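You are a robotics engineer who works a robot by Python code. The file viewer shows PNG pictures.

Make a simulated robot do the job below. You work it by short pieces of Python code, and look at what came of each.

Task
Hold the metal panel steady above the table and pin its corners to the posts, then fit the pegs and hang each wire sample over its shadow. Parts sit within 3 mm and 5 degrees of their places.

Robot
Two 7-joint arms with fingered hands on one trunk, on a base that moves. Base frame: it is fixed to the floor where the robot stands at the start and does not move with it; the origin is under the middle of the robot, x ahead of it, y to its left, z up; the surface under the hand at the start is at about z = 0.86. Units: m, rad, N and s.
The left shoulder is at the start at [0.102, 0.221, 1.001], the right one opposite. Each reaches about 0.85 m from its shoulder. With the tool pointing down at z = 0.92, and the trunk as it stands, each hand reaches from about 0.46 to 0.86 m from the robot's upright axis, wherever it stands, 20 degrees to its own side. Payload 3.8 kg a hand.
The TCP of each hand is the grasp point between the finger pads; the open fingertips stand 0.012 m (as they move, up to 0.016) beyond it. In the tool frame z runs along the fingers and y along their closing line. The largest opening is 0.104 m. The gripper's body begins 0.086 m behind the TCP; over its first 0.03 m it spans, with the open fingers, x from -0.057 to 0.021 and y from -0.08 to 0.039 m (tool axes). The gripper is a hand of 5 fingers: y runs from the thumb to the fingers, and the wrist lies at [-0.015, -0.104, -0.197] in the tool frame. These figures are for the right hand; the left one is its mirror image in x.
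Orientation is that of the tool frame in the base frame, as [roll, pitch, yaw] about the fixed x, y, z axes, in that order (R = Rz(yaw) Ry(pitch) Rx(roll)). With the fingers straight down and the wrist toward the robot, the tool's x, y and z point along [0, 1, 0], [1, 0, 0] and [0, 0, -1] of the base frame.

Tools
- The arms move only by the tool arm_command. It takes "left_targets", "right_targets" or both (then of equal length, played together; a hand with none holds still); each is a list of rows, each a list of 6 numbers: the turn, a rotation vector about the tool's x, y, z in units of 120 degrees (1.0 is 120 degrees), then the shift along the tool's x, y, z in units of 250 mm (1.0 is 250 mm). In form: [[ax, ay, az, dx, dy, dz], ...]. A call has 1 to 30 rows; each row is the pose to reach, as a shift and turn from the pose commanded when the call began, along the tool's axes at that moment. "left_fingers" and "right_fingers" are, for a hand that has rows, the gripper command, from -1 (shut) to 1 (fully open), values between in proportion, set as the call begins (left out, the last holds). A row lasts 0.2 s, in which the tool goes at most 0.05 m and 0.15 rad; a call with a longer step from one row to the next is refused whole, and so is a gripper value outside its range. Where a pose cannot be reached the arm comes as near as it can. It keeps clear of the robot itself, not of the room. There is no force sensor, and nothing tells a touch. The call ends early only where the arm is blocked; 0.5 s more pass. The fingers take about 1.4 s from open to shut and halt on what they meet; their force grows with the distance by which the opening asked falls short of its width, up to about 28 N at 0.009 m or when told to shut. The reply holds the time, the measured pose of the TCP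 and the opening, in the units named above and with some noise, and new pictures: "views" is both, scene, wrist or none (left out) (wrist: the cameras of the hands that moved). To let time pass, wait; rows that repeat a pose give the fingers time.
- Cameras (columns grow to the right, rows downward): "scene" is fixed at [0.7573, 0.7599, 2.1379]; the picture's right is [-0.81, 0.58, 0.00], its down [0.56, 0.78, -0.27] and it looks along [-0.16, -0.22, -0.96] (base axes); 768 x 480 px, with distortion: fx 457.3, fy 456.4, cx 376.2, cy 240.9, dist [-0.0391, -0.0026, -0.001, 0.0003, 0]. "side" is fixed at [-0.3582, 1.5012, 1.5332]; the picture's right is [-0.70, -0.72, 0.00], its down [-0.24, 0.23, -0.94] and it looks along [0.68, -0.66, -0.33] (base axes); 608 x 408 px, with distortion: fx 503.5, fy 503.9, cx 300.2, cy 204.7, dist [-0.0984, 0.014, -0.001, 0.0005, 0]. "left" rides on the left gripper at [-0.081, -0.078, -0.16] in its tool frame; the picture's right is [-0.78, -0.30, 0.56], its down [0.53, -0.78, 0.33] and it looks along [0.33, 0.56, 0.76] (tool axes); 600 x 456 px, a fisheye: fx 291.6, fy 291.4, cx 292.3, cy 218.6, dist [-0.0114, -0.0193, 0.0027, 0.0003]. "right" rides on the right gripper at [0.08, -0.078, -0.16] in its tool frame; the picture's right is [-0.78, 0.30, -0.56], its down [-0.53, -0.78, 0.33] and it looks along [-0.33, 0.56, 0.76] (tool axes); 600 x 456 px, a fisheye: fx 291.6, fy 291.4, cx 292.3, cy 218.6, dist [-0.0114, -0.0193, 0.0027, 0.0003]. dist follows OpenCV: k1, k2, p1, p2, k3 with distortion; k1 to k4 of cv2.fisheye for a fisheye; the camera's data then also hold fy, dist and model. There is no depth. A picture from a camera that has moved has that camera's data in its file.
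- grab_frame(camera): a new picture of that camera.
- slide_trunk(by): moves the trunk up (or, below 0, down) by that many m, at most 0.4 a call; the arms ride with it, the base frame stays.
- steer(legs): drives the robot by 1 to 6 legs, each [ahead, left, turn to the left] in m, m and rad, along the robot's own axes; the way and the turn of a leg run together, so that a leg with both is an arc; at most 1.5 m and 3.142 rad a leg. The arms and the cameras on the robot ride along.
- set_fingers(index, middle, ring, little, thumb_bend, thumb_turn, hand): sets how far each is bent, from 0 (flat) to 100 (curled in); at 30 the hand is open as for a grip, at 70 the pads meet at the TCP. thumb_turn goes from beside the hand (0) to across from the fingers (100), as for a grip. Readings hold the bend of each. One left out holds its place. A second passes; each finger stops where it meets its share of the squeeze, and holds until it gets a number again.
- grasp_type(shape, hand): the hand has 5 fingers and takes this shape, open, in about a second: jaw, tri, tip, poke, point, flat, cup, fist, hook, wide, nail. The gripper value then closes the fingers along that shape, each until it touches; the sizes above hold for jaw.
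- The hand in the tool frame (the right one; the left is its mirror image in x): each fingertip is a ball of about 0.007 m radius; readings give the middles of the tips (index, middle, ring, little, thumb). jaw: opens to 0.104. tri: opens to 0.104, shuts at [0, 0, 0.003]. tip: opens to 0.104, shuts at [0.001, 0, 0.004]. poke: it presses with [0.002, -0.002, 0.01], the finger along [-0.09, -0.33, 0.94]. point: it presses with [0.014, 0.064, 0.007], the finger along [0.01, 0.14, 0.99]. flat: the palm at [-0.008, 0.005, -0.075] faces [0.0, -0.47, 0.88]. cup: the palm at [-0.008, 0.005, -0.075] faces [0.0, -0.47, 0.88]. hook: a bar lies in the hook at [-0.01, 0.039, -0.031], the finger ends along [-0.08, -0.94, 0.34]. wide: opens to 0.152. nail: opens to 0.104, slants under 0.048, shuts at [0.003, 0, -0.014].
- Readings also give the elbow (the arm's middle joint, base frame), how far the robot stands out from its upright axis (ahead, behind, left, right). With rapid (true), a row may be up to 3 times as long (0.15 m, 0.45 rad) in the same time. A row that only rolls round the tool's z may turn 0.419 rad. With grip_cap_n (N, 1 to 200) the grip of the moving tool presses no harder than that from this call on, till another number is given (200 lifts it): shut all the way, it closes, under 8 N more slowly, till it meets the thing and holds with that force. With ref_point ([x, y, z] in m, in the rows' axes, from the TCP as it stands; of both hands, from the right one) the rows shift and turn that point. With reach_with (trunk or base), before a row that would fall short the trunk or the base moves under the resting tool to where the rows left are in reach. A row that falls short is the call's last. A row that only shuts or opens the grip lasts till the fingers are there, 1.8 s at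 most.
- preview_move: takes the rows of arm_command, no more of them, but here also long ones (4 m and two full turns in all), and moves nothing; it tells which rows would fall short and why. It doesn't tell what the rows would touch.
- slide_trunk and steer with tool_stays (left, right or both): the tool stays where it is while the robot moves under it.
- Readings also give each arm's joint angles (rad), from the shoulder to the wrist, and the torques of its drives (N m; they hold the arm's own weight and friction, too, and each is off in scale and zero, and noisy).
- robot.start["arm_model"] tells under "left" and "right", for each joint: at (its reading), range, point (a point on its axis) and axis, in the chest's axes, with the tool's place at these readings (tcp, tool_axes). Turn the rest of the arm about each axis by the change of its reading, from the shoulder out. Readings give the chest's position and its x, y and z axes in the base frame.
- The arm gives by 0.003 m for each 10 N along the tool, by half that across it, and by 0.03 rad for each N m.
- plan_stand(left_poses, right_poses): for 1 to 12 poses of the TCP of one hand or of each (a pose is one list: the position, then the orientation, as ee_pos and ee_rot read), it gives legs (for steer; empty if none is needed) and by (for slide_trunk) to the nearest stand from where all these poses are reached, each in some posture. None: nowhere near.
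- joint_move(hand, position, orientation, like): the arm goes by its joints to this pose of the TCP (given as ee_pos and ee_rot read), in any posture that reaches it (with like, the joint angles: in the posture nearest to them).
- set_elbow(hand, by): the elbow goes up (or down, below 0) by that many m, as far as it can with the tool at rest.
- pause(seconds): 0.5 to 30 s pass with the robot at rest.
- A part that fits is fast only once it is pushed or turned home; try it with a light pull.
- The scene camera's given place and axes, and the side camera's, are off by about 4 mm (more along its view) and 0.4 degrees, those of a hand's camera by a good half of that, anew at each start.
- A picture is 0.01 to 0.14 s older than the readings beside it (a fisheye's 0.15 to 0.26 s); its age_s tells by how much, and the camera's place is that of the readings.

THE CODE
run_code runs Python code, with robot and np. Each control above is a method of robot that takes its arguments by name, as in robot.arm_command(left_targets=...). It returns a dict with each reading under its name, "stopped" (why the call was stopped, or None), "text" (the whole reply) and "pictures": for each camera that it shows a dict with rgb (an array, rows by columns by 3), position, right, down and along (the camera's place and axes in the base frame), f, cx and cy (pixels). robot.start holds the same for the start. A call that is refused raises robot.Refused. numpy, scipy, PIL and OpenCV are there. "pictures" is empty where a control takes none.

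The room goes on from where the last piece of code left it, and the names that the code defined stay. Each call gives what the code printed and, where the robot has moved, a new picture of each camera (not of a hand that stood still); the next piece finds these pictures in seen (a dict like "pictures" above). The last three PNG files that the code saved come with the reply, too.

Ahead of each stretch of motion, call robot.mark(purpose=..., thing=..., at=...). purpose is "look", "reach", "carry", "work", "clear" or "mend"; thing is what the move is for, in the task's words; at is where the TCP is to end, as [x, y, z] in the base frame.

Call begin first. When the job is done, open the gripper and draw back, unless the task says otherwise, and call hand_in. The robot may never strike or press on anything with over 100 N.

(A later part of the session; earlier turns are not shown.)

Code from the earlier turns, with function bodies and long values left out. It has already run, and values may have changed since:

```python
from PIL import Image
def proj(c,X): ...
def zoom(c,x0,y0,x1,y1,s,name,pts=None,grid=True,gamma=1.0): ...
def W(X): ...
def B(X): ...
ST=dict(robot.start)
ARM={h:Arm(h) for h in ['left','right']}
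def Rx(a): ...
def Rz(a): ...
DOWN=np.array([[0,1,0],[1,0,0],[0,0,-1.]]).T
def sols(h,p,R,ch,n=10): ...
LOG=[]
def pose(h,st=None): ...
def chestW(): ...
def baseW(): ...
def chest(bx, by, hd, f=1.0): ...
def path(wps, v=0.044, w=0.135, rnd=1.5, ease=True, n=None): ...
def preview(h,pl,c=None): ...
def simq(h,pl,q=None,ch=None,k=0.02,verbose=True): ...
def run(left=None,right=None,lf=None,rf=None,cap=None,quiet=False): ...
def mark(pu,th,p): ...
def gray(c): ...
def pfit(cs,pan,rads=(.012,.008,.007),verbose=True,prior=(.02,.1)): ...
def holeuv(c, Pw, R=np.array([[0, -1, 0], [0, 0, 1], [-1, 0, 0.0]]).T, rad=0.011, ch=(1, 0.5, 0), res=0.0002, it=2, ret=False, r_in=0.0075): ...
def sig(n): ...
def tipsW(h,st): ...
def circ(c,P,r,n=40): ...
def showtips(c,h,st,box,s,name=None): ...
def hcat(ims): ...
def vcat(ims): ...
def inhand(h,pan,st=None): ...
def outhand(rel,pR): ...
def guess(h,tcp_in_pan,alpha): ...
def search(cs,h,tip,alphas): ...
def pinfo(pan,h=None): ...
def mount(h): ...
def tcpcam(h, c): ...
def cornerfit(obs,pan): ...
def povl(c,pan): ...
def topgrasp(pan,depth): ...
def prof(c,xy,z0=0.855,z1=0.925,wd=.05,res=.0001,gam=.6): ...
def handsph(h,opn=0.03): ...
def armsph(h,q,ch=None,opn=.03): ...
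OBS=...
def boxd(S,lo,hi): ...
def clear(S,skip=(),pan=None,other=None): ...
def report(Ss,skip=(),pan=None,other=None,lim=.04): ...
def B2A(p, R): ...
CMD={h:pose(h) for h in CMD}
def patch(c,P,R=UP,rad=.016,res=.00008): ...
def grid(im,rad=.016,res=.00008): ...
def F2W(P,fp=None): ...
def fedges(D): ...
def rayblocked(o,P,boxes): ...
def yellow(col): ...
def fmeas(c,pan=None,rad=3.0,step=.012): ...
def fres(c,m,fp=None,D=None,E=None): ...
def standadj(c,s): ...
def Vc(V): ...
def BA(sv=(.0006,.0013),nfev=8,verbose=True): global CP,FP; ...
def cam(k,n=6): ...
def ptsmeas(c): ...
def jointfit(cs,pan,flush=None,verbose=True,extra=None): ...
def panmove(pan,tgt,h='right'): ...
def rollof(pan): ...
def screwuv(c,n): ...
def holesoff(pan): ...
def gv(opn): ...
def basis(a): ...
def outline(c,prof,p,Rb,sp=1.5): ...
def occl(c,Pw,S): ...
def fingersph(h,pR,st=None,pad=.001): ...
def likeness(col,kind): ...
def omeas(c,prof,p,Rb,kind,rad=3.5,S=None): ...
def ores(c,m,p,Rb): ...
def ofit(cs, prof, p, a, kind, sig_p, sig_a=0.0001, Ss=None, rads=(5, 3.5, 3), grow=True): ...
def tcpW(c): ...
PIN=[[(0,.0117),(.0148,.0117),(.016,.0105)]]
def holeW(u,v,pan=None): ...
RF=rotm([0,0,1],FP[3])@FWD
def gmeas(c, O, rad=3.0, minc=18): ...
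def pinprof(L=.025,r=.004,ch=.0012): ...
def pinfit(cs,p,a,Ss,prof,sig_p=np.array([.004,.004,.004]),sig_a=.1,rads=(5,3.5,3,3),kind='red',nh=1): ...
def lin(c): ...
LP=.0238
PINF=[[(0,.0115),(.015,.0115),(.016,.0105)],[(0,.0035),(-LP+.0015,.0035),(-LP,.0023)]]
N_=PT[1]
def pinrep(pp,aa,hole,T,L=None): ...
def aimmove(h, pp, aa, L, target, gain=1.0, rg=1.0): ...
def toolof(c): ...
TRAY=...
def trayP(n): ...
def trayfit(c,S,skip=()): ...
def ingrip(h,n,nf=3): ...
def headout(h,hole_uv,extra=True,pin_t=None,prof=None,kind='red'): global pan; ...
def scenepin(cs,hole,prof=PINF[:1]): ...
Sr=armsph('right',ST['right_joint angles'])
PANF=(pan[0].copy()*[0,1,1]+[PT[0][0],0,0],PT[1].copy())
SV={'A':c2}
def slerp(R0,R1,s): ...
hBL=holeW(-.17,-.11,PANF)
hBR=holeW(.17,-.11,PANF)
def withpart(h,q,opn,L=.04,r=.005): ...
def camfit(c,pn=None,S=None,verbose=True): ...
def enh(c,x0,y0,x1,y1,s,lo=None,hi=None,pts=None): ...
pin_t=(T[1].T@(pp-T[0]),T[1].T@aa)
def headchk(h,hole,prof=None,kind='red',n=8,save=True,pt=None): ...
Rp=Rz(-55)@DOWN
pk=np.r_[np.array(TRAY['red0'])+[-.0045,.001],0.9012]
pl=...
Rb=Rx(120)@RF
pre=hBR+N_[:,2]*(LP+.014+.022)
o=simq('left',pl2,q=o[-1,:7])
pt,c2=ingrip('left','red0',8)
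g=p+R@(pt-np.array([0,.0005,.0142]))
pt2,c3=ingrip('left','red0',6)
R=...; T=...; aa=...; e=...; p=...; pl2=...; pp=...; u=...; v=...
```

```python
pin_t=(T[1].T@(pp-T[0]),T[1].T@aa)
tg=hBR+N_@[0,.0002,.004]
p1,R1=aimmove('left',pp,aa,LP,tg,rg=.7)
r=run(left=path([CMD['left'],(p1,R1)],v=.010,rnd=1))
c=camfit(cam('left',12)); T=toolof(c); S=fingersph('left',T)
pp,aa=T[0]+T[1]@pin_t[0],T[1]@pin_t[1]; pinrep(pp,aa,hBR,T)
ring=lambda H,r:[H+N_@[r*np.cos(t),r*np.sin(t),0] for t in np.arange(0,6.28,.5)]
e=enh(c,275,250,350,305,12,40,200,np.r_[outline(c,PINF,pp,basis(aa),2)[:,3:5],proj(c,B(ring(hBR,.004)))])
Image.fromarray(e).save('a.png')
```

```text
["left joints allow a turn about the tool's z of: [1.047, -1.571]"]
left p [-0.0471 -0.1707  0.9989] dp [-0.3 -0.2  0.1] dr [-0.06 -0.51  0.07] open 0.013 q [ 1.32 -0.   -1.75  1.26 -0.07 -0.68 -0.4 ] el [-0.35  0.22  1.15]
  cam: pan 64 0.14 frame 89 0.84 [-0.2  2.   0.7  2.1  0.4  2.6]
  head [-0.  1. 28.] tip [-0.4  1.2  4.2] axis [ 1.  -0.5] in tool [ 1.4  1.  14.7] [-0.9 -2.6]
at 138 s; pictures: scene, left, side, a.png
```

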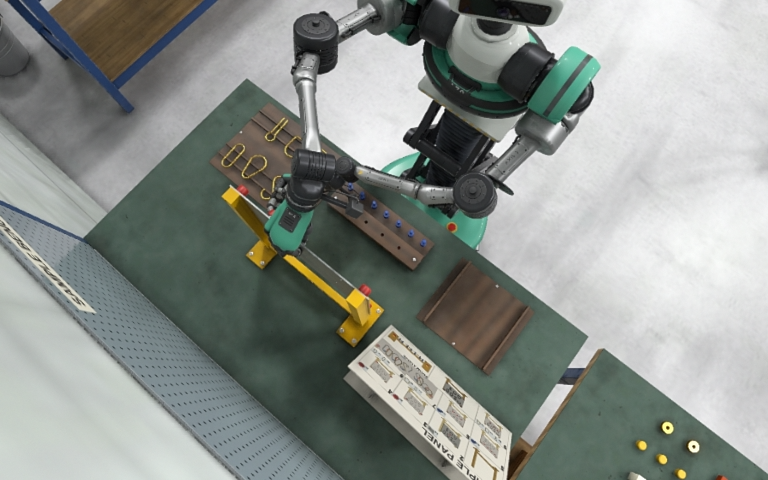

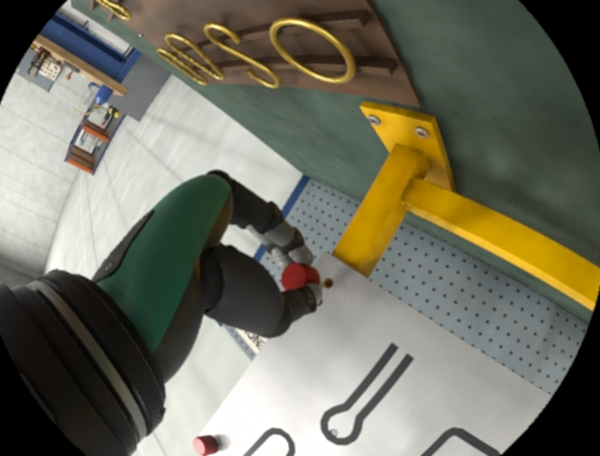

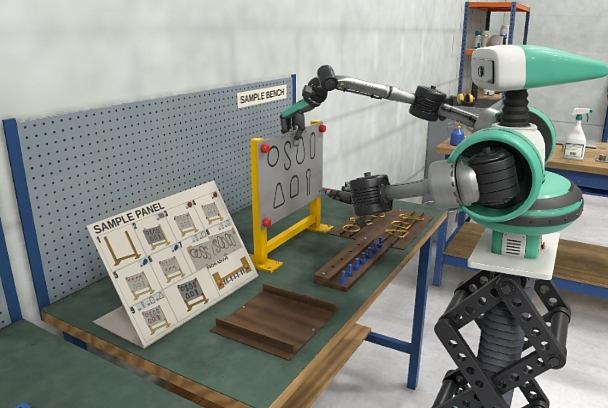

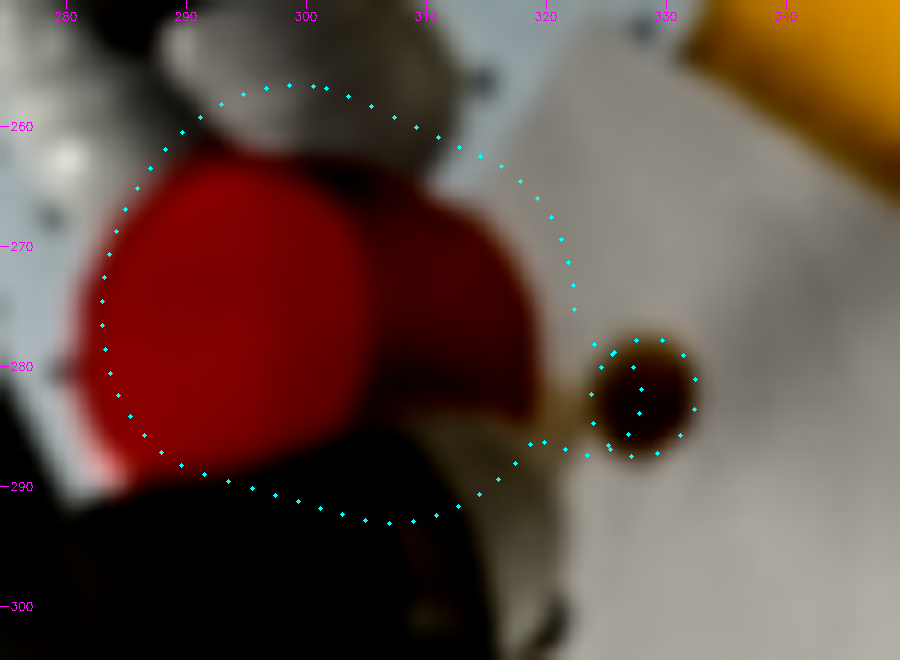

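```python
print(np.round(ST['left_fingertips'],4),ST['left_bend'])
c=camfit(cam('left',20)); T=toolof(c); S=fingersph('left',T); cs=cam('scene',12)
pq,aq,ms,info=ofit([c],PINF[:1],T[0]+T[1]@[.003,0,.0147],T[1]@pin_t[1],'red',np.array([.003,.003,.001]),.04,[S]); print(info); pinrep(pq,aq,hBR,T)
p2_,a2_,ms=pinfit([c],pq,aq,[S],PINF,sig_p=np.array([.003,.003,.001]),rads=(2.5,2,2)); pinrep(p2_,a2_,hBR,T)
e=enh(c,275,250,350,305,10,40,160,np.r_[outline(c,PINF,pq,basis(aq),2)[:,3:5]])
f=enh(c,275,250,350,305,10,40,160,np.r_[outline(c,PINF,p2_,basis(a2_),2)[:,3:5]])
g_=enh(c,305,265,345,300,16,60,160)
u,v=proj(cs,B([pq]))[0]; b=zoom(cs,u-22,v-18,u+18,v+18,14,None,outline(cs,PINF,pq,basis(aq),1)[:,3:5])
Image.fromarray(vcat([hcat([e,f]),hcat([g_,b])])).save('a.png')
```

```text
[[-0.0049  0.0109  0.0043]
 [ 0.0082  0.0142  0.003 ]
 [ 0.0252 -0.0041 -0.0647]
 [ 0.0371 -0.0062 -0.0701]
 [-0.0002 -0.0165  0.0031]] [67.0, 65.0, 100.0, 100.0, 63.0, 100.0]
  cam: pan 64 0.14 frame 89 0.85 [-0.2  2.   0.7  2.1  0.4  2.6]
n [28] rms [0.26] grow [-0.31]
  head [ 0.5  4.5 27.9] tip [0.7 5.6 4.1] axis [-0.4 -2.7] in tool [ 4.7 -0.3 14.9] [ 1.8 -2.5]
  n [(24, 10)] rms [0.5] grow [-0.38]
  head [ 1.1  4.2 27.6] tip [2.  4.9 3.9] axis [-2.1 -1.6] in tool [ 4.7  0.3 15.2] [ 1.7 -0.5]
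at 138 s; pictures: a.png
```

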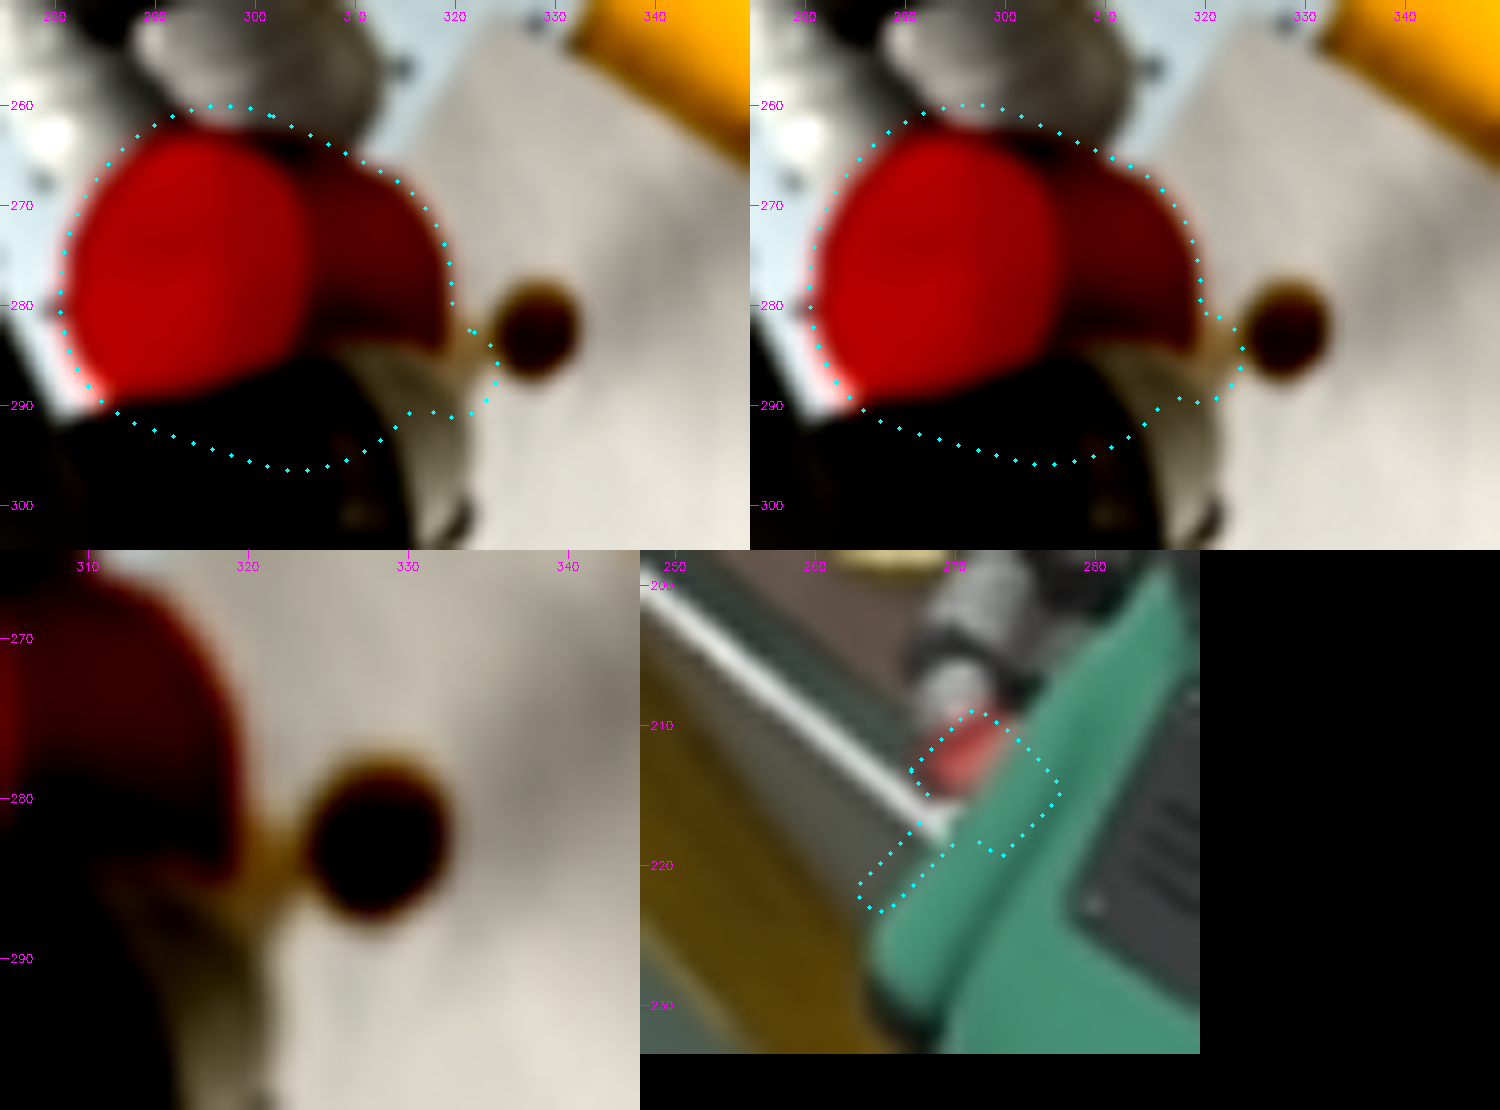

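```python
for l in LOG[-42:]:
    if 'left_fingertips' in l:
        f=np.array(l['left_fingertips'])*1e3
        print(l.get('clock'),l['left_opening'],f[0].round(1),f[1].round(1),f[4].round(1),l['left_bend'],np.round(W(l['left_ee_pos']),3))
```

```text
56.4 0.0331 [-6.4 24.4  4.1] [11.8 23.2  3.8] [ -0.2 -25.9   2.9] [57.0, 57.0, 57.0, 57.0, 57.0, 100.0] [-0.369  0.468  1.   ]
59.1 0.0331 [-6.4 24.4  4.1] [11.8 23.2  3.8] [ -0.2 -25.9   2.9] [57.0, 57.0, 57.0, 57.0, 57.0, 100.0] [-0.211  0.121  1.   ]
62.0 0.0331 [-6.4 24.4  4.1] [11.8 23.2  3.8] [ -0.2 -25.9   2.9] [57.0, 57.0, 57.0, 57.0, 57.0, 100.0] [-0.211  0.121  1.   ]
62.5 0.0331 [-6.4 24.4  4.1] [11.8 23.2  3.8] [ -0.2 -25.9   2.9] [57.0, 57.0, 57.0, 57.0, 57.0, 100.0] [-0.211  0.121  1.   ]
63.0 0.0331 [-6.4 24.4  4.1] [11.8 23.2  3.8] [ -0.2 -25.9   2.9] [57.0, 57.0, 57.0, 57.0, 57.0, 100.0] [-0.211  0.121  1.   ]
63.5 0.0331 [-6.4 24.4  4.1] [11.8 23.2  3.8] [ -0.2 -25.9   2.9] [57.0, 57.0, 57.0, 57.0, 57.0, 100.0] [-0.211  0.121  1.   ]
64.0 0.0331 [-6.4 24.4  4.1] [11.8 23.2  3.8] [ -0.2 -25.9   2.9] [57.0, 57.0, 57.0, 57.0, 57.0, 100.0] [-0.211  0.121  1.   ]
64.5 0.0331 [-6.4 24.4  4.1] [11.8 23.2  3.8] [ -0.2 -25.9   2.9] [57.0, 57.0, 57.0, 57.0, 57.0, 100.0] [-0.211  0.121  1.   ]
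65.0 0.0331 [-6.4 24.4  4.1] [11.8 23.2  3.8] [ -0.2 -25.9   2.9] [57.0, 57.0, 57.0, 57.0, 57.0, 100.0] [-0.211  0.121  1.   ]
67.6 0.0331 [-6.4 24.4  4.1] [11.8 23.2  3.8] [ -0.2 -25.9   2.9] [57.0, 57.0, 57.0, 57.0, 57.0, 100.0] [-0.212  0.121  1.   ]
68.5 0.0979 [-8.3 56.8  3. ] [ 9.1 58.4  4.2] [  0.4 -58.    2.6] [31.0, 31.0, 94.0, 92.0, 34.0, 98.0] [-0.212  0.121  1.   ]
70.5 0.039 [-8.2 25.8  3.6] [ 8.1 25.5  3.2] [  0.  -27.2   2.6] [55.0, 55.0, 95.0, 96.0, 55.0, 100.0] [-0.204  0.122  0.93 ]
71.9 0.0392 [-8.2 25.8  3.6] [ 8.1 25.5  3.2] [  0.  -27.2   2.6] [55.0, 55.0, 95.0, 96.0, 55.0, 100.0] [-0.205  0.121  0.902]
73.4 0.0166 [-8.6 13.   4.7] [ 8.7 15.4  4.1] [ -1.  -17.4   2.4] [65.0, 64.0, 96.0, 97.0, 63.0, 100.0] [-0.205  0.121  0.902]
77.6 0.0134 [-9.1 10.7  2.7] [11.5 14.1  3.8] [  1.1 -15.    1.7] [67.0, 64.0, 100.0, 100.0, 63.0, 100.0] [-0.055  0.168  1.223]
79.0 0.0135 [-9.1 10.7  2.7] [13.4 14.7  3.8] [  1.1 -15.    1.7] [67.0, 65.0, 100.0, 100.0, 63.0, 100.0] [-0.043  0.165  1.222]
81.3 0.0126 [-9.2  9.5  2.7] [ 8.5 14.1  4.7] [ -2.9 -15.8   1.5] [68.0, 65.0, 100.0, 100.0, 63.0, 100.0] [-0.03   0.164  1.221]
83.7 0.0127 [-7.   9.   2.6] [ 9.  14.7  4. ] [ -0.8 -13.9   2.6] [70.0, 64.0, 100.0, 100.0, 63.0, 100.0] [-0.017  0.163  1.222]
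85.5 0.0157 [-8.7 11.7  3. ] [ 8.8 15.3  5.2] [ -2.  -17.8   3.4] [67.0, 63.0, 99.0, 100.0, 63.0, 100.0] [-0.022  0.164  1.222]
91.7 0.0368 [-10.1  24.7   3.9] [ 9.1 27.2  4.3] [ -0.4 -27.2   2.9] [56.0, 55.0, 95.0, 96.0, 56.0, 100.0] [-0.206  0.062  0.903]
93.2 0.0138 [-9.5 13.   3.8] [10.1 15.5  3.7] [ -0.7 -15.4   3. ] [65.0, 64.0, 98.0, 99.0, 64.0, 100.0] [-0.205  0.063  0.902]
97.8 0.0137 [-9.4 12.8  4.2] [10.1 15.5  3.7] [  0.2 -14.4   1.8] [66.0, 64.0, 100.0, 100.0, 63.0, 100.0] [-0.051 -0.171  1.221]
99.0 0.0136 [-9.4 12.8  4.2] [10.2 16.1  3.4] [  0.9 -15.3   1.3] [66.0, 64.0, 100.0, 100.0, 63.0, 100.0] [-0.044 -0.172  1.218]
101.3 0.014 [-8.9 12.   4.2] [ 8.5 15.7  2.4] [ -1.7 -14.4   3.3] [67.0, 65.0, 100.0, 100.0, 63.0, 100.0] [-0.033 -0.172  1.217]
103.2 0.0131 [-7.5 12.2  4.3] [ 6.2 15.1  3.6] [ -2.7 -16.    3.1] [67.0, 64.0, 100.0, 100.0, 63.0, 100.0] [-0.019 -0.174  1.218]
104.1 0.0131 [-7.5 12.2  4.3] [ 6.2 15.1  3.6] [ -2.7 -16.    3.1] [67.0, 65.0, 100.0, 100.0, 63.0, 100.0] [-0.017 -0.175  1.219]
105.4 0.0152 [-8.9 12.5  4.3] [ 9.1 15.7  4.1] [ -1.3 -18.4   2.8] [66.0, 63.0, 100.0, 100.0, 64.0, 100.0] [-0.02  -0.176  1.217]
107.1 0.0385 [-9.2 26.4  3.5] [ 9.6 25.7  3.8] [  0.2 -28.4   2.6] [55.0, 55.0, 96.0, 97.0, 55.0, 100.0] [-0.023 -0.176  1.217]
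110.9 0.0385 [-9.2 26.4  3.5] [ 9.1 27.6  3.9] [  0.2 -26.6   2.8] [55.0, 55.0, 95.0, 96.0, 55.0, 100.0] [-0.206  0.002  0.953]
112.1 0.0385 [-9.2 26.4  3.5] [ 9.1 27.6  3.9] [  0.2 -26.6   2.8] [55.0, 55.0, 95.0, 96.0, 55.0, 100.0] [-0.207  0.002  0.902]
113.8 0.016 [-8.8 12.5  1.9] [ 8.7 16.5  4. ] [  0.7 -14.9   2.5] [67.0, 63.0, 98.0, 99.0, 64.0, 100.0] [-0.207  0.002  0.902]
118.7 0.0145 [-7.4 11.7  3.9] [ 8.7 16.5  4. ] [  0.7 -14.9   2.5] [67.0, 64.0, 100.0, 100.0, 64.0, 100.0] [-0.063  0.17   1.003]
119.7 0.0145 [-7.4 11.7  3.9] [ 8.7 16.5  4. ] [  0.7 -14.9   2.5] [67.0, 64.0, 100.0, 100.0, 64.0, 100.0] [-0.043  0.171  0.999]
121.2 0.0135 [-9.5  9.7  3.4] [ 5.3 15.5  3.1] [  2.2 -15.1   2. ] [69.0, 63.0, 100.0, 100.0, 64.0, 100.0] [-0.027  0.17   0.999]
122.6 0.0131 [-9.5  9.7  3.4] [10.1 14.9  2.1] [-10.1 -11.2   2.3] [68.0, 66.0, 100.0, 100.0, 65.0, 97.0] [-0.013  0.169  0.997]
123.9 0.016 [-9.2 11.7  4.5] [ 9.  16.   4.2] [ -6.7 -14.3   1.3] [66.0, 63.0, 100.0, 100.0, 64.0, 98.0] [-0.015  0.169  0.998]
125.3 0.0376 [-9.7 25.9  4.6] [ 8.2 25.7  3.9] [  0.1 -26.8   2.9] [55.0, 56.0, 96.0, 97.0, 55.0, 100.0] [-0.019  0.169  0.998]
129.6 0.0377 [-9.7 25.9  4.6] [ 8.2 25.7  3.9] [  0.1 -26.8   2.9] [55.0, 56.0, 95.0, 97.0, 55.0, 100.0] [-0.208 -0.058  0.936]
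130.6 0.0377 [-9.7 25.9  4.6] [ 8.2 25.7  3.9] [  0.1 -26.8   2.9] [55.0, 56.0, 95.0, 97.0, 55.0, 100.0] [-0.207 -0.059  0.902]
132.3 0.0138 [-8.7 10.5  5.1] [10.5 14.5  3.8] [  0.  -15.6   2.1] [66.0, 64.0, 98.0, 99.0, 63.0, 100.0] [-0.207 -0.058  0.902]
136.6 0.0115 [-10.7   8.8   3.5] [ 6.6 15.7  4. ] [ -0.2 -16.5   3.1] [69.0, 64.0, 100.0, 100.0, 63.0, 100.0] [-0.06  -0.171  1.002]
137.7 0.013 [-4.9 10.9  4.3] [ 8.2 14.2  3. ] [ -0.2 -16.5   3.1] [67.0, 65.0, 100.0, 100.0, 63.0, 100.0] [-0.047 -0.171  0.999]
at 138 s; pictures: none, as the robot has not moved
```

```python
p,R=CMD['left']
p1=p+N_@[-.0005,-.003,0]
r=run(left=[((p+p1)/2,R),(p1,R)],lf=-1,cap=10)
print(np.round(ST['left_fingertips'],4),ST['left_bend'])
c=camfit(cam('left',16)); T=toolof(c); S=fingersph('left',T); cs=cam('scene',12)
pq,aq,ms,info=ofit([c],PINF[:1],T[0]+T[1]@[.003,0,.0147],T[1]@pin_t[1],'red',np.array([.003,.003,.001]),.04,[S]); print(info); pinrep(pq,aq,hBR,T)
p2_,a2_,ms=pinfit([c],pq,aq,[S],PINF,sig_p=np.array([.003,.003,.001]),rads=(2.5,2,2)); pinrep(p2_,a2_,hBR,T)
e=enh(c,275,250,350,305,10,40,160,np.r_[outline(c,PINF,pq,basis(aq),2)[:,3:5]])
g_=enh(c,305,265,345,300,16,60,160)
Image.fromarray(hcat([e,g_])).save('a.png')
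```

```text
["left joints allow a turn about the tool's z of: [1.047, -1.571]"]
left p [-0.0469 -0.1702  0.9973] dp [-0.  -0.2  1.5] dr [-0.06 -0.43  0.09] open 0.0146 q [ 1.31 -0.   -1.75  1.26 -0.08 -0.68 -0.4 ] el [-0.35  0.22  1.15]
[[-0.009   0.0097  0.0045]
 [ 0.0091  0.0156  0.0027]
 [ 0.0252 -0.0041 -0.0647]
 [ 0.0369 -0.0061 -0.0709]
 [-0.0002 -0.0165  0.0031]] [68.0, 64.0, 100.0, 100.0, 63.0, 100.0]
  cam: pan 60 0.14 frame 88 0.97 [-0.4  2.   0.6  1.4 -0.2 -0.1]
n [33] rms [0.32] grow [-0.33]
  head [ 0.6 -0.4 27.9] tip [ 1.5 -0.1  4.2] axis [-2.  -0.7] in tool [ 3.   0.2 15. ] [ 0.9 -0.1]
  n [(25, 11)] rms [0.58] grow [-0.43]
  head [ 0.4 -0.6 28. ] tip [ 0.2 -0.7  4.2] axis [0.4 0.2] in tool [ 2.7  0.1 14.9] [-1.1 -1.8]
at 139 s; pictures: scene, side, a.png
```

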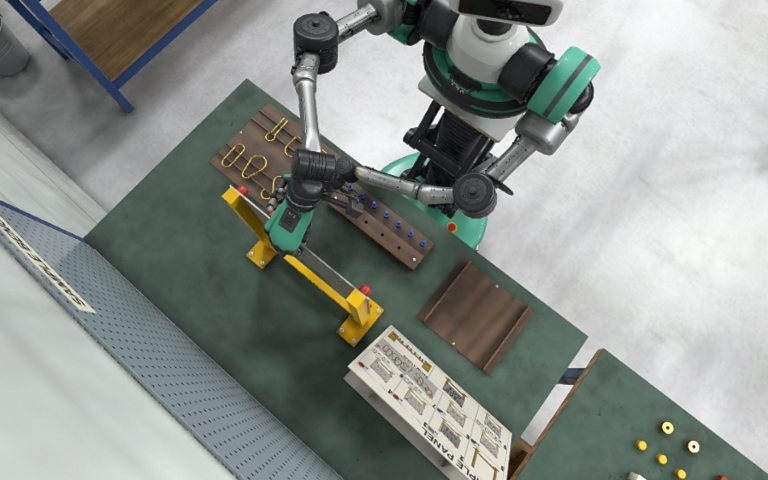

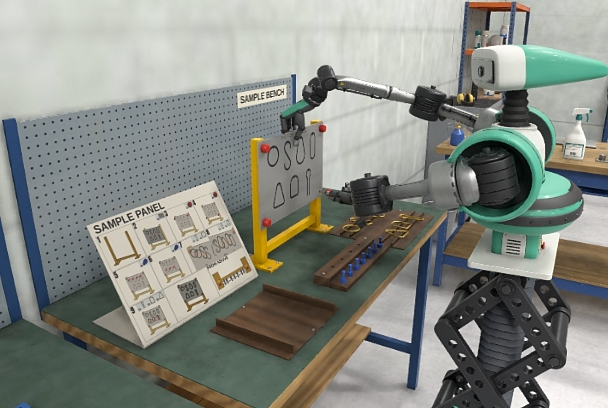

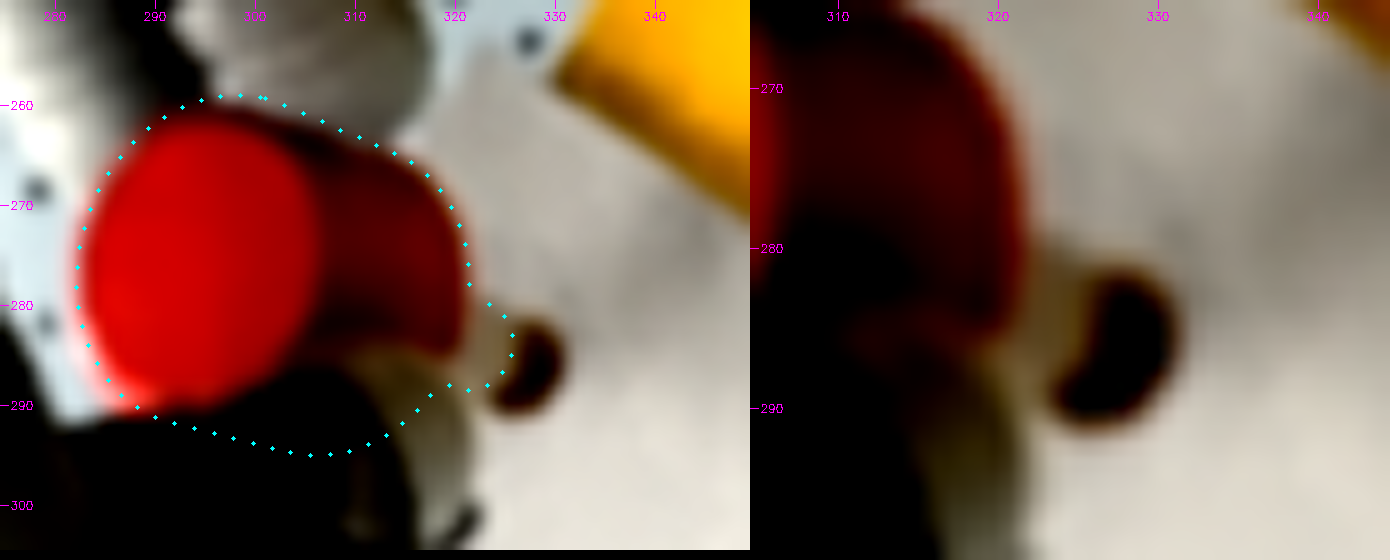

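```python
pin_t=(T[1].T@((pq+p2_)/2-T[0]),T[1].T@a2_)
p,R=CMD['left']
p1=p+N_@[-.0005,.0012,-.002]
r=run(left=[(p1,R),(p1+N_@[0,0,-.003],R),(p1+N_@[0,0,-.0075],R),(p1+N_@[0,0,-.013],R)])
print(np.round(ST['left_fingertips'],4))
c,pq,e=headchk('left',hBR)
```

```text
["left joints allow a turn about the tool's z of: [1.047, -0.524]"]
left p [-0.0338 -0.1705  0.9989] dp [-1.9 -0.9  1.9] dr [ 0.06 -0.34 -0.06] open 0.0151 q [ 1.32 -0.02 -1.74  1.2  -0.06 -0.64 -0.41] el [-0.35  0.21  1.15]
[[-0.009   0.0097  0.0045]
 [ 0.008   0.015   0.0039]
 [ 0.0252 -0.0041 -0.0647]
 [ 0.0369 -0.0061 -0.0709]
 [-0.0001 -0.0177  0.0028]]
  cam: pan 56 0.16 frame 74 1.10 [-0.2  1.6 -0.1  3.9  1.3  1.4]
  TCP [-1.9 -1.2 30.4]
   n [32] rms [0.35] grow [-0.2] head [ 0.   1.1 16.4] in tool [ 2.8  0.1 14.1]
at 140 s; pictures: scene, left, side, a.png
```

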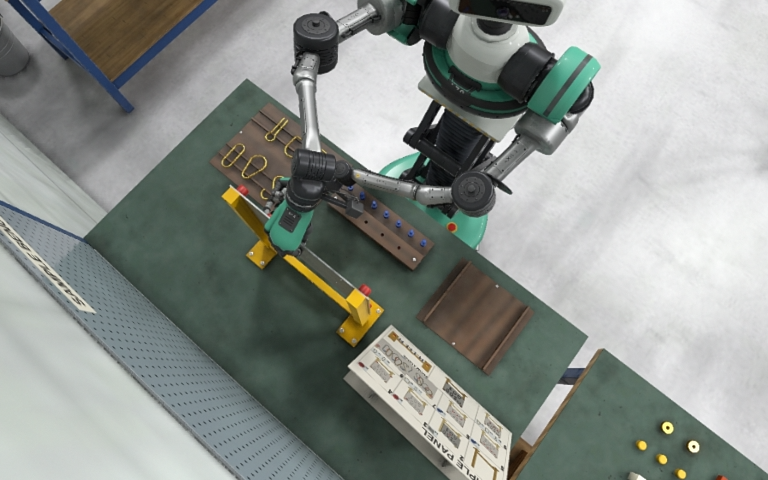

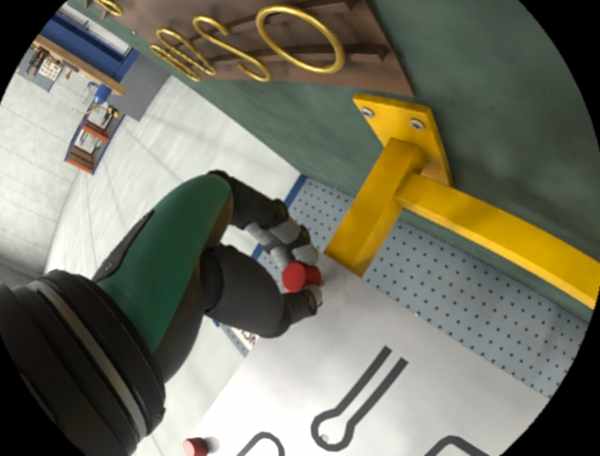

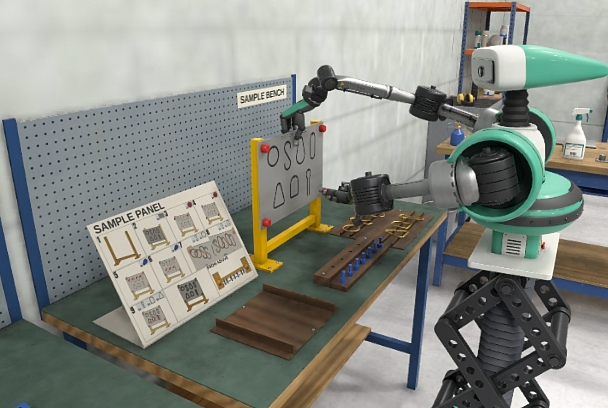

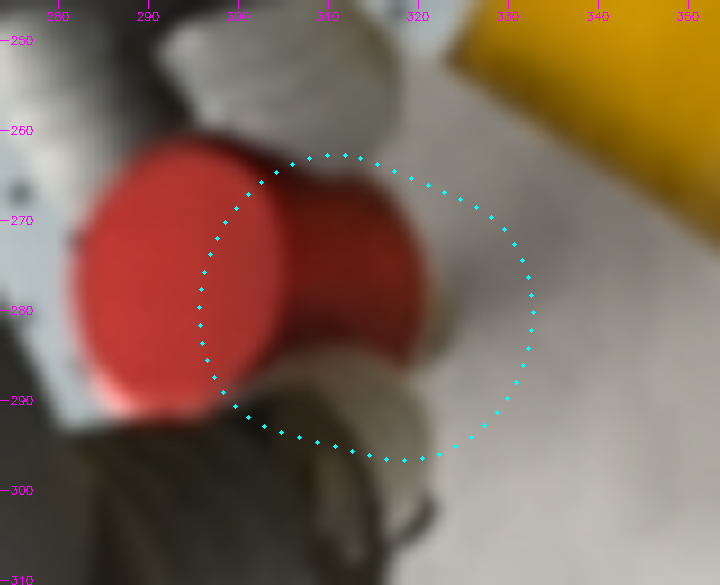

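```python
p,R=CMD['left']
mark('work','bottom right pin: press home',hBR+N_[:,2]*.013)
r=run(left=[(p+N_@[0,0,-d],R) for d in (.004,.009,.014,.018,.022,.0245)],lf=-1,cap=200)
print(np.round(ST['left_fingertips'],4))
c,pq,e=headchk('left',hBR)
```

```text
["left joints allow a turn about the tool's z of: [0.873, -0.349]"]
left p [-0.0172 -0.169   0.997 ] dp [-9.9  0.6  0. ] dr [ 0.06 -0.34  0.  ] open 0.0125 q [ 1.25 -0.05 -1.63  1.1  -0.06 -0.56 -0.54] el [-0.35  0.2   1.14]
[[-0.0117  0.0025  0.0011]
 [ 0.0102  0.0157  0.0027]
 [ 0.0252 -0.0041 -0.0647]
 [ 0.0369 -0.0061 -0.0699]
 [-0.0007 -0.0137  0.0015]]
  cam: pan 44 0.17 frame 74 0.93 [-1.2  1.1  0.2  4.1  0.4 -1.2]
  TCP [-2.2 -2.5 12.5]
   n [21] rms [0.18] grow [-0.32] head [ 0.2 -0.2  0.9] in tool [ 3.1  0.5 11.6]
at 141 s; pictures: scene, left, side, a.png
```

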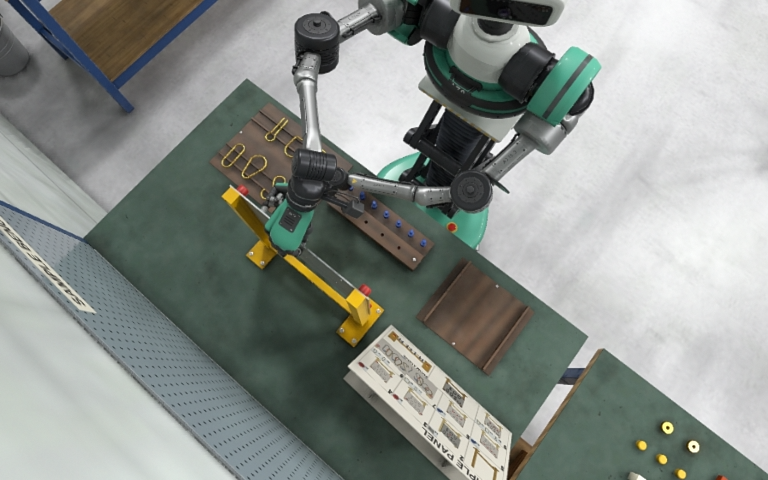

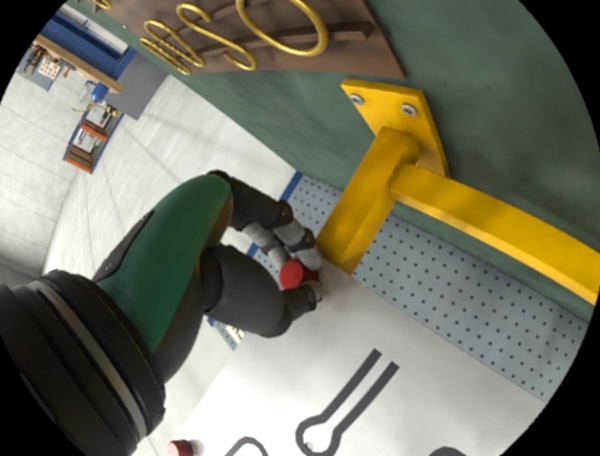

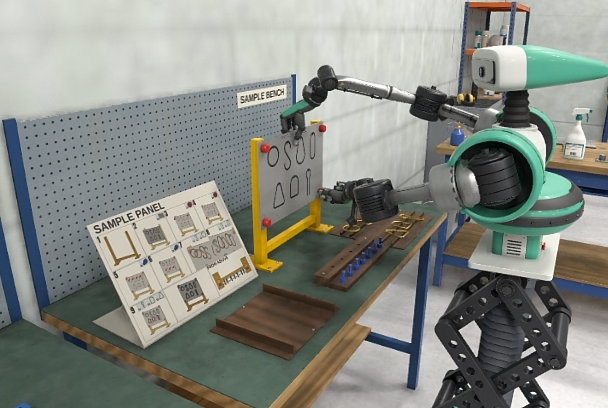

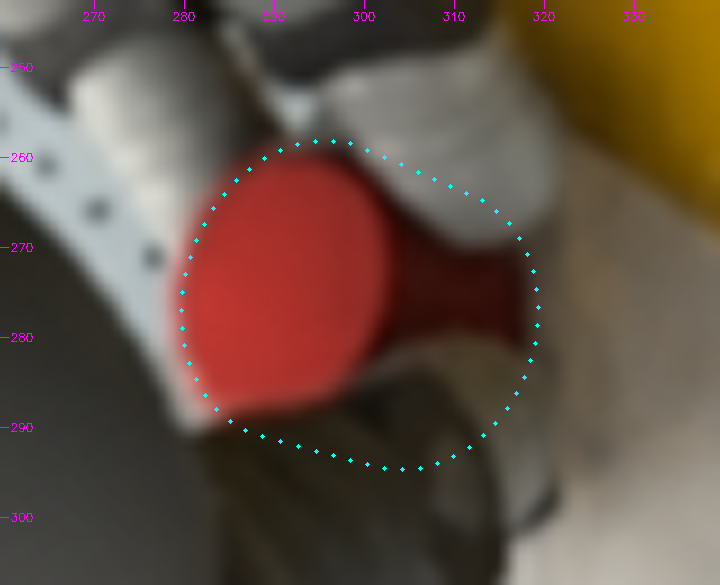

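```python
p,R=CMD['left']; pm,Rm=pose('left')
p1=np.array([pm[0]-0.001,p[1],p[2]]); p2=p1+[-.005,0,0]
mark('work','bottom right pin: light pull',p2)
r=run(left=[((p+p1)/2,R),(p1,R),((p1+p2)/2,R),(p2,R)],lf=-1,cap=3)
print(np.round(ST['left_fingertips'],4))
c,pq,e=headchk('left',hBR,pt=(np.array([0,0,.03]),pin_t[1]))
```

```text
["left joints allow a turn about the tool's z of: [1.047, -0.524]"]
left p [-0.0193 -0.1669  0.9963] dp [ 3.9  2.7 -0.7] dr [ 0.18 -0.26  0.19] open 0.0135 q [ 1.24 -0.03 -1.63  1.14 -0.06 -0.6  -0.54] el [-0.35  0.21  1.14]
[[-0.0087  0.0087  0.0032]
 [ 0.0091  0.0185  0.0055]
 [ 0.025  -0.0052 -0.0638]
 [ 0.0367 -0.0063 -0.0689]
 [-0.0003 -0.0143  0.0032]]
  cam: pan 52 0.19 frame 75 1.08 [-0.2  2.3 -0.1  5.8  0.5  0.4]
  TCP [-5.  -2.3 15.5]
   n [28] rms [0.24] grow [-0.33] head [0.1 0.1 1. ] in tool [ 4.5  2.8 14.7]
at 143 s; pictures: scene, left, side, a.png
```

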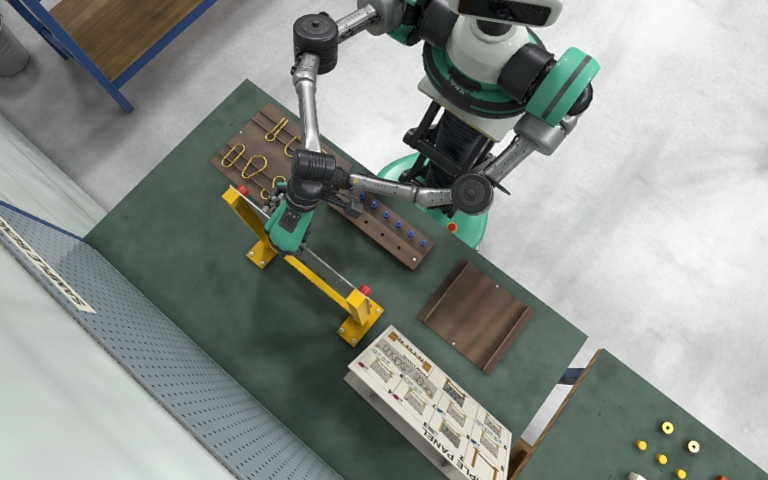

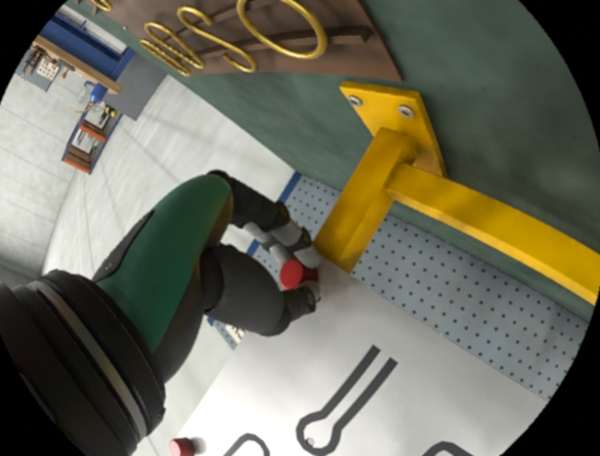

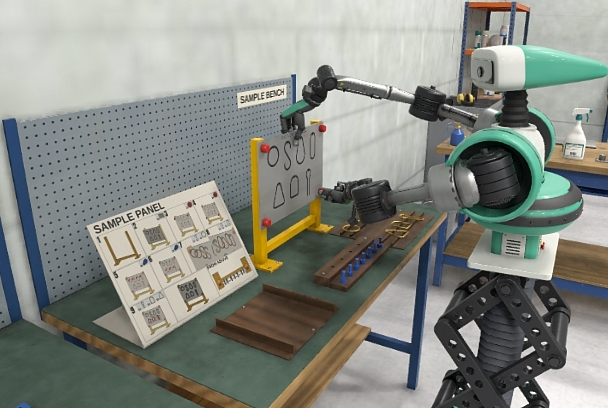

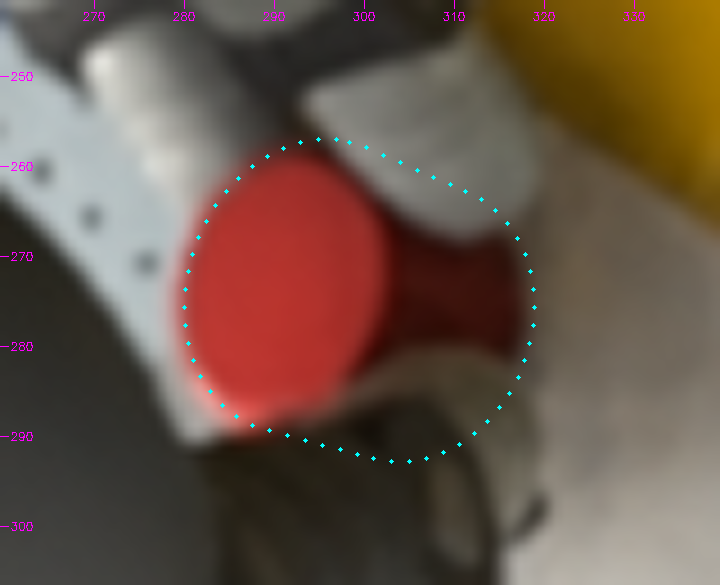

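```python
print(baseW(), chestW()[0], np.round(ST['right_joint angles'],2)); print(ARM['right'].lim.T)
for bx,by in ((-.648,.026),(-.63,-.12)):
    chh=chest(bx,by,0)
    print('--- base',bx,by)
    for nm,p,R in [('pick ring',[-.11,-.19,.88],Rz(90)@DOWN),('pick oval',[-.11,-.44,.88],Rz(90)@DOWN),('pick tri',[-.26,-.23,.88],Rz(90)@DOWN),('pick cot',[-.26,-.39,.88],Rz(90)@DOWN),
                   ('hang ring',[-.025,.115,1.19],Rx(-90)@RF),('hang oval',[-.025,-.119,1.17],Rx(-90)@RF),('hang tri',[-.025,.088,1.06],Rx(-90)@RF),('hang cot',[-.025,-.092,1.06],Rx(-90)@RF)]:
        for m,q,el in sols('right',p,R,chh,10)[:3]: print(nm,'m %.2f'%m,np.round(q,2),np.round(el,2))
```

```text
(np.float64(-0.6480856298504025), np.float64(0.026212541621775436), np.float64(0.44289560439824704)) [-0.66160042  0.02475634  1.2478    ] [ 1.87  0.23 -1.49  1.03 -1.89  1.33 -2.41]
[[-1.15192 -0.40143 -2.56563  0.03491 -2.86234 -2.00713 -3.00197]
 [ 2.96706  2.56563  2.56563  2.51327  2.86234  2.00713  3.00197]]
--- base -0.648 0.026
pick ring m 0.83 [ 1.23  0.74 -1.43  1.07 -1.1   1.18  1.69] [-0.4  -0.37  1.16]
pick ring m 0.63 [ 0.96  0.65 -0.89  1.07  1.65 -1.38 -1.39] [-0.42 -0.35  1.11]
pick ring m 0.44 [ 0.8   0.48 -0.47  1.07  1.3  -1.57 -1.41] [-0.42 -0.32  1.07]
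pick tri m 0.73 [ 0.63  1.21 -0.88  1.78 -1.3   1.12  1.85] [-0.54 -0.46  1.15]
pick tri m 0.51 [ 0.2   0.85 -0.22  1.78  1.48 -1.49 -1.25] [-0.56 -0.41  1.05]
pick tri m 0.18 [-0.97  2.22  0.3   1.78 -0.29  0.65  1.27] [-0.45 -0.42  1.32]
pick cot m 0.75 [ 0.93  1.37 -1.24  1.41 -0.97  1.26  1.37] [-0.55 -0.48  1.2 ]
pick cot m 0.65 [ 0.49  1.29 -0.69  1.41 -1.13  1.36  1.43] [-0.56 -0.47  1.17]
pick cot m 0.64 [ 0.45  1.28 -0.63  1.41  1.99 -1.37 -1.71] [-0.56 -0.47  1.16]
hang ring m 0.72 [ 1.05  0.32 -1.03  1.71  0.05 -0.6  -0.67] [-0.38 -0.26  1.1 ]
hang oval m 0.60 [ 0.53  0.62 -0.34  1.91 -2.1   0.51  1.38] [-0.49 -0.36  1.04]
hang oval m 0.60 [ 1.25  1.08 -1.31  1.91 -0.28 -0.16  0.09] [-0.47 -0.44  1.19]
hang oval m 0.60 [ 1.1   1.06 -1.13  1.91  0.11 -0.16 -0.35] [-0.47 -0.44  1.17]
hang tri m 0.83 [ 0.92  0.42 -1.2   1.62 -0.51 -0.41 -0.14] [-0.41 -0.29  1.07]
hang tri m 0.72 [ 0.71  0.32 -0.94  1.62 -0.25 -0.34 -0.64] [-0.44 -0.26  1.03]
hang tri m 0.55 [ 0.53  0.15 -0.69  1.62  0.16 -0.33 -1.32] [-0.47 -0.22  1.  ]
hang cot m 0.73 [ 0.66  0.83 -0.86  1.78 -0.21 -0.08 -0.39] [-0.49 -0.39  1.08]
hang cot m 0.73 [ 0.51  0.71 -0.65  1.78  0.92 -0.14 -1.65] [-0.5  -0.37  1.05]
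--- base -0.63 -0.12
pick ring m 0.95 [ 1.18  0.56 -1.36  1.24 -1.34  1.06  2.04] [-0.37 -0.47  1.14]
pick oval m 0.71 [ 1.22  0.88 -1.41  0.98 -1.03  1.3   1.49] [-0.41 -0.55  1.17]
pick oval m 0.58 [ 1.    0.82 -0.98  0.98 -1.32  1.42  1.54] [-0.42 -0.54  1.13]
pick oval m 0.53 [ 0.93  0.78 -0.81  0.98  1.71 -1.48 -1.59] [-0.42 -0.53  1.12]
pick tri m 0.56 [ 1.04  1.03 -1.41  1.95 -1.5   0.88  2.3 ] [-0.46 -0.58  1.15]
pick tri m 0.56 [ 0.73  0.97 -1.05  1.95  1.52 -1.04 -0.84] [-0.48 -0.57  1.11]
pick tri m 0.56 [ 0.34  0.7  -0.53  1.95  1.27 -1.38 -0.91] [-0.51 -0.52  1.03]
pick cot m 0.69 [ 0.72  1.32 -1.05  1.83 -1.2   1.05  1.79] [-0.53 -0.62  1.18]
pick cot m 0.69 [ 1.38  1.34 -1.79  1.83 -1.04  0.92  1.72] [-0.52 -0.62  1.22]
pick cot m 0.69 [ 0.18  1.07 -0.33  1.83  1.66 -1.32 -1.28] [-0.56 -0.59  1.1 ]
hang ring m 0.26 [ 1.06 -0.15 -1.05  1.35 -0.21 -0.65 -0.63] [-0.36 -0.27  1.11]
hang oval m 0.60 [ 0.92  0.6  -0.95  1.92  0.13 -0.52 -0.7 ] [-0.4  -0.49  1.09]
hang oval m 0.59 [ 1.47  0.74 -1.57  1.92 -0.25 -0.54  0.12] [-0.37 -0.52  1.21]
hang oval m 0.59 [ 0.65  0.37 -0.63  1.92  0.36 -0.59 -1.25] [-0.43 -0.43  1.03]
hang tri m 0.38 [ 0.91 -0.03 -1.2   1.29 -0.62 -0.5  -0.2 ] [-0.38 -0.31  1.06]
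hang tri m 0.21 [ 0.64 -0.19 -0.84  1.29  2.65  0.35  2.35] [-0.43 -0.26  1.02]
hang tri m 0.16 [ 0.58 -0.24 -0.76  1.29 -0.41 -0.32 -0.99] [-0.45 -0.25  1.02]
hang cot m 0.76 [ 0.89  0.56 -1.2   1.75 -0.52 -0.42 -0.1 ] [-0.4  -0.47  1.08]
hang cot m 0.76 [ 0.66  0.44 -0.92  1.75 -0.23 -0.34 -0.62] [-0.43 -0.45  1.03]
hang cot m 0.69 [ 0.49  0.29 -0.69  1.75  0.17 -0.33 -1.24] [-0.46 -0.41  1.  ]
at 143 s; pictures: none, as the robot has not moved
```

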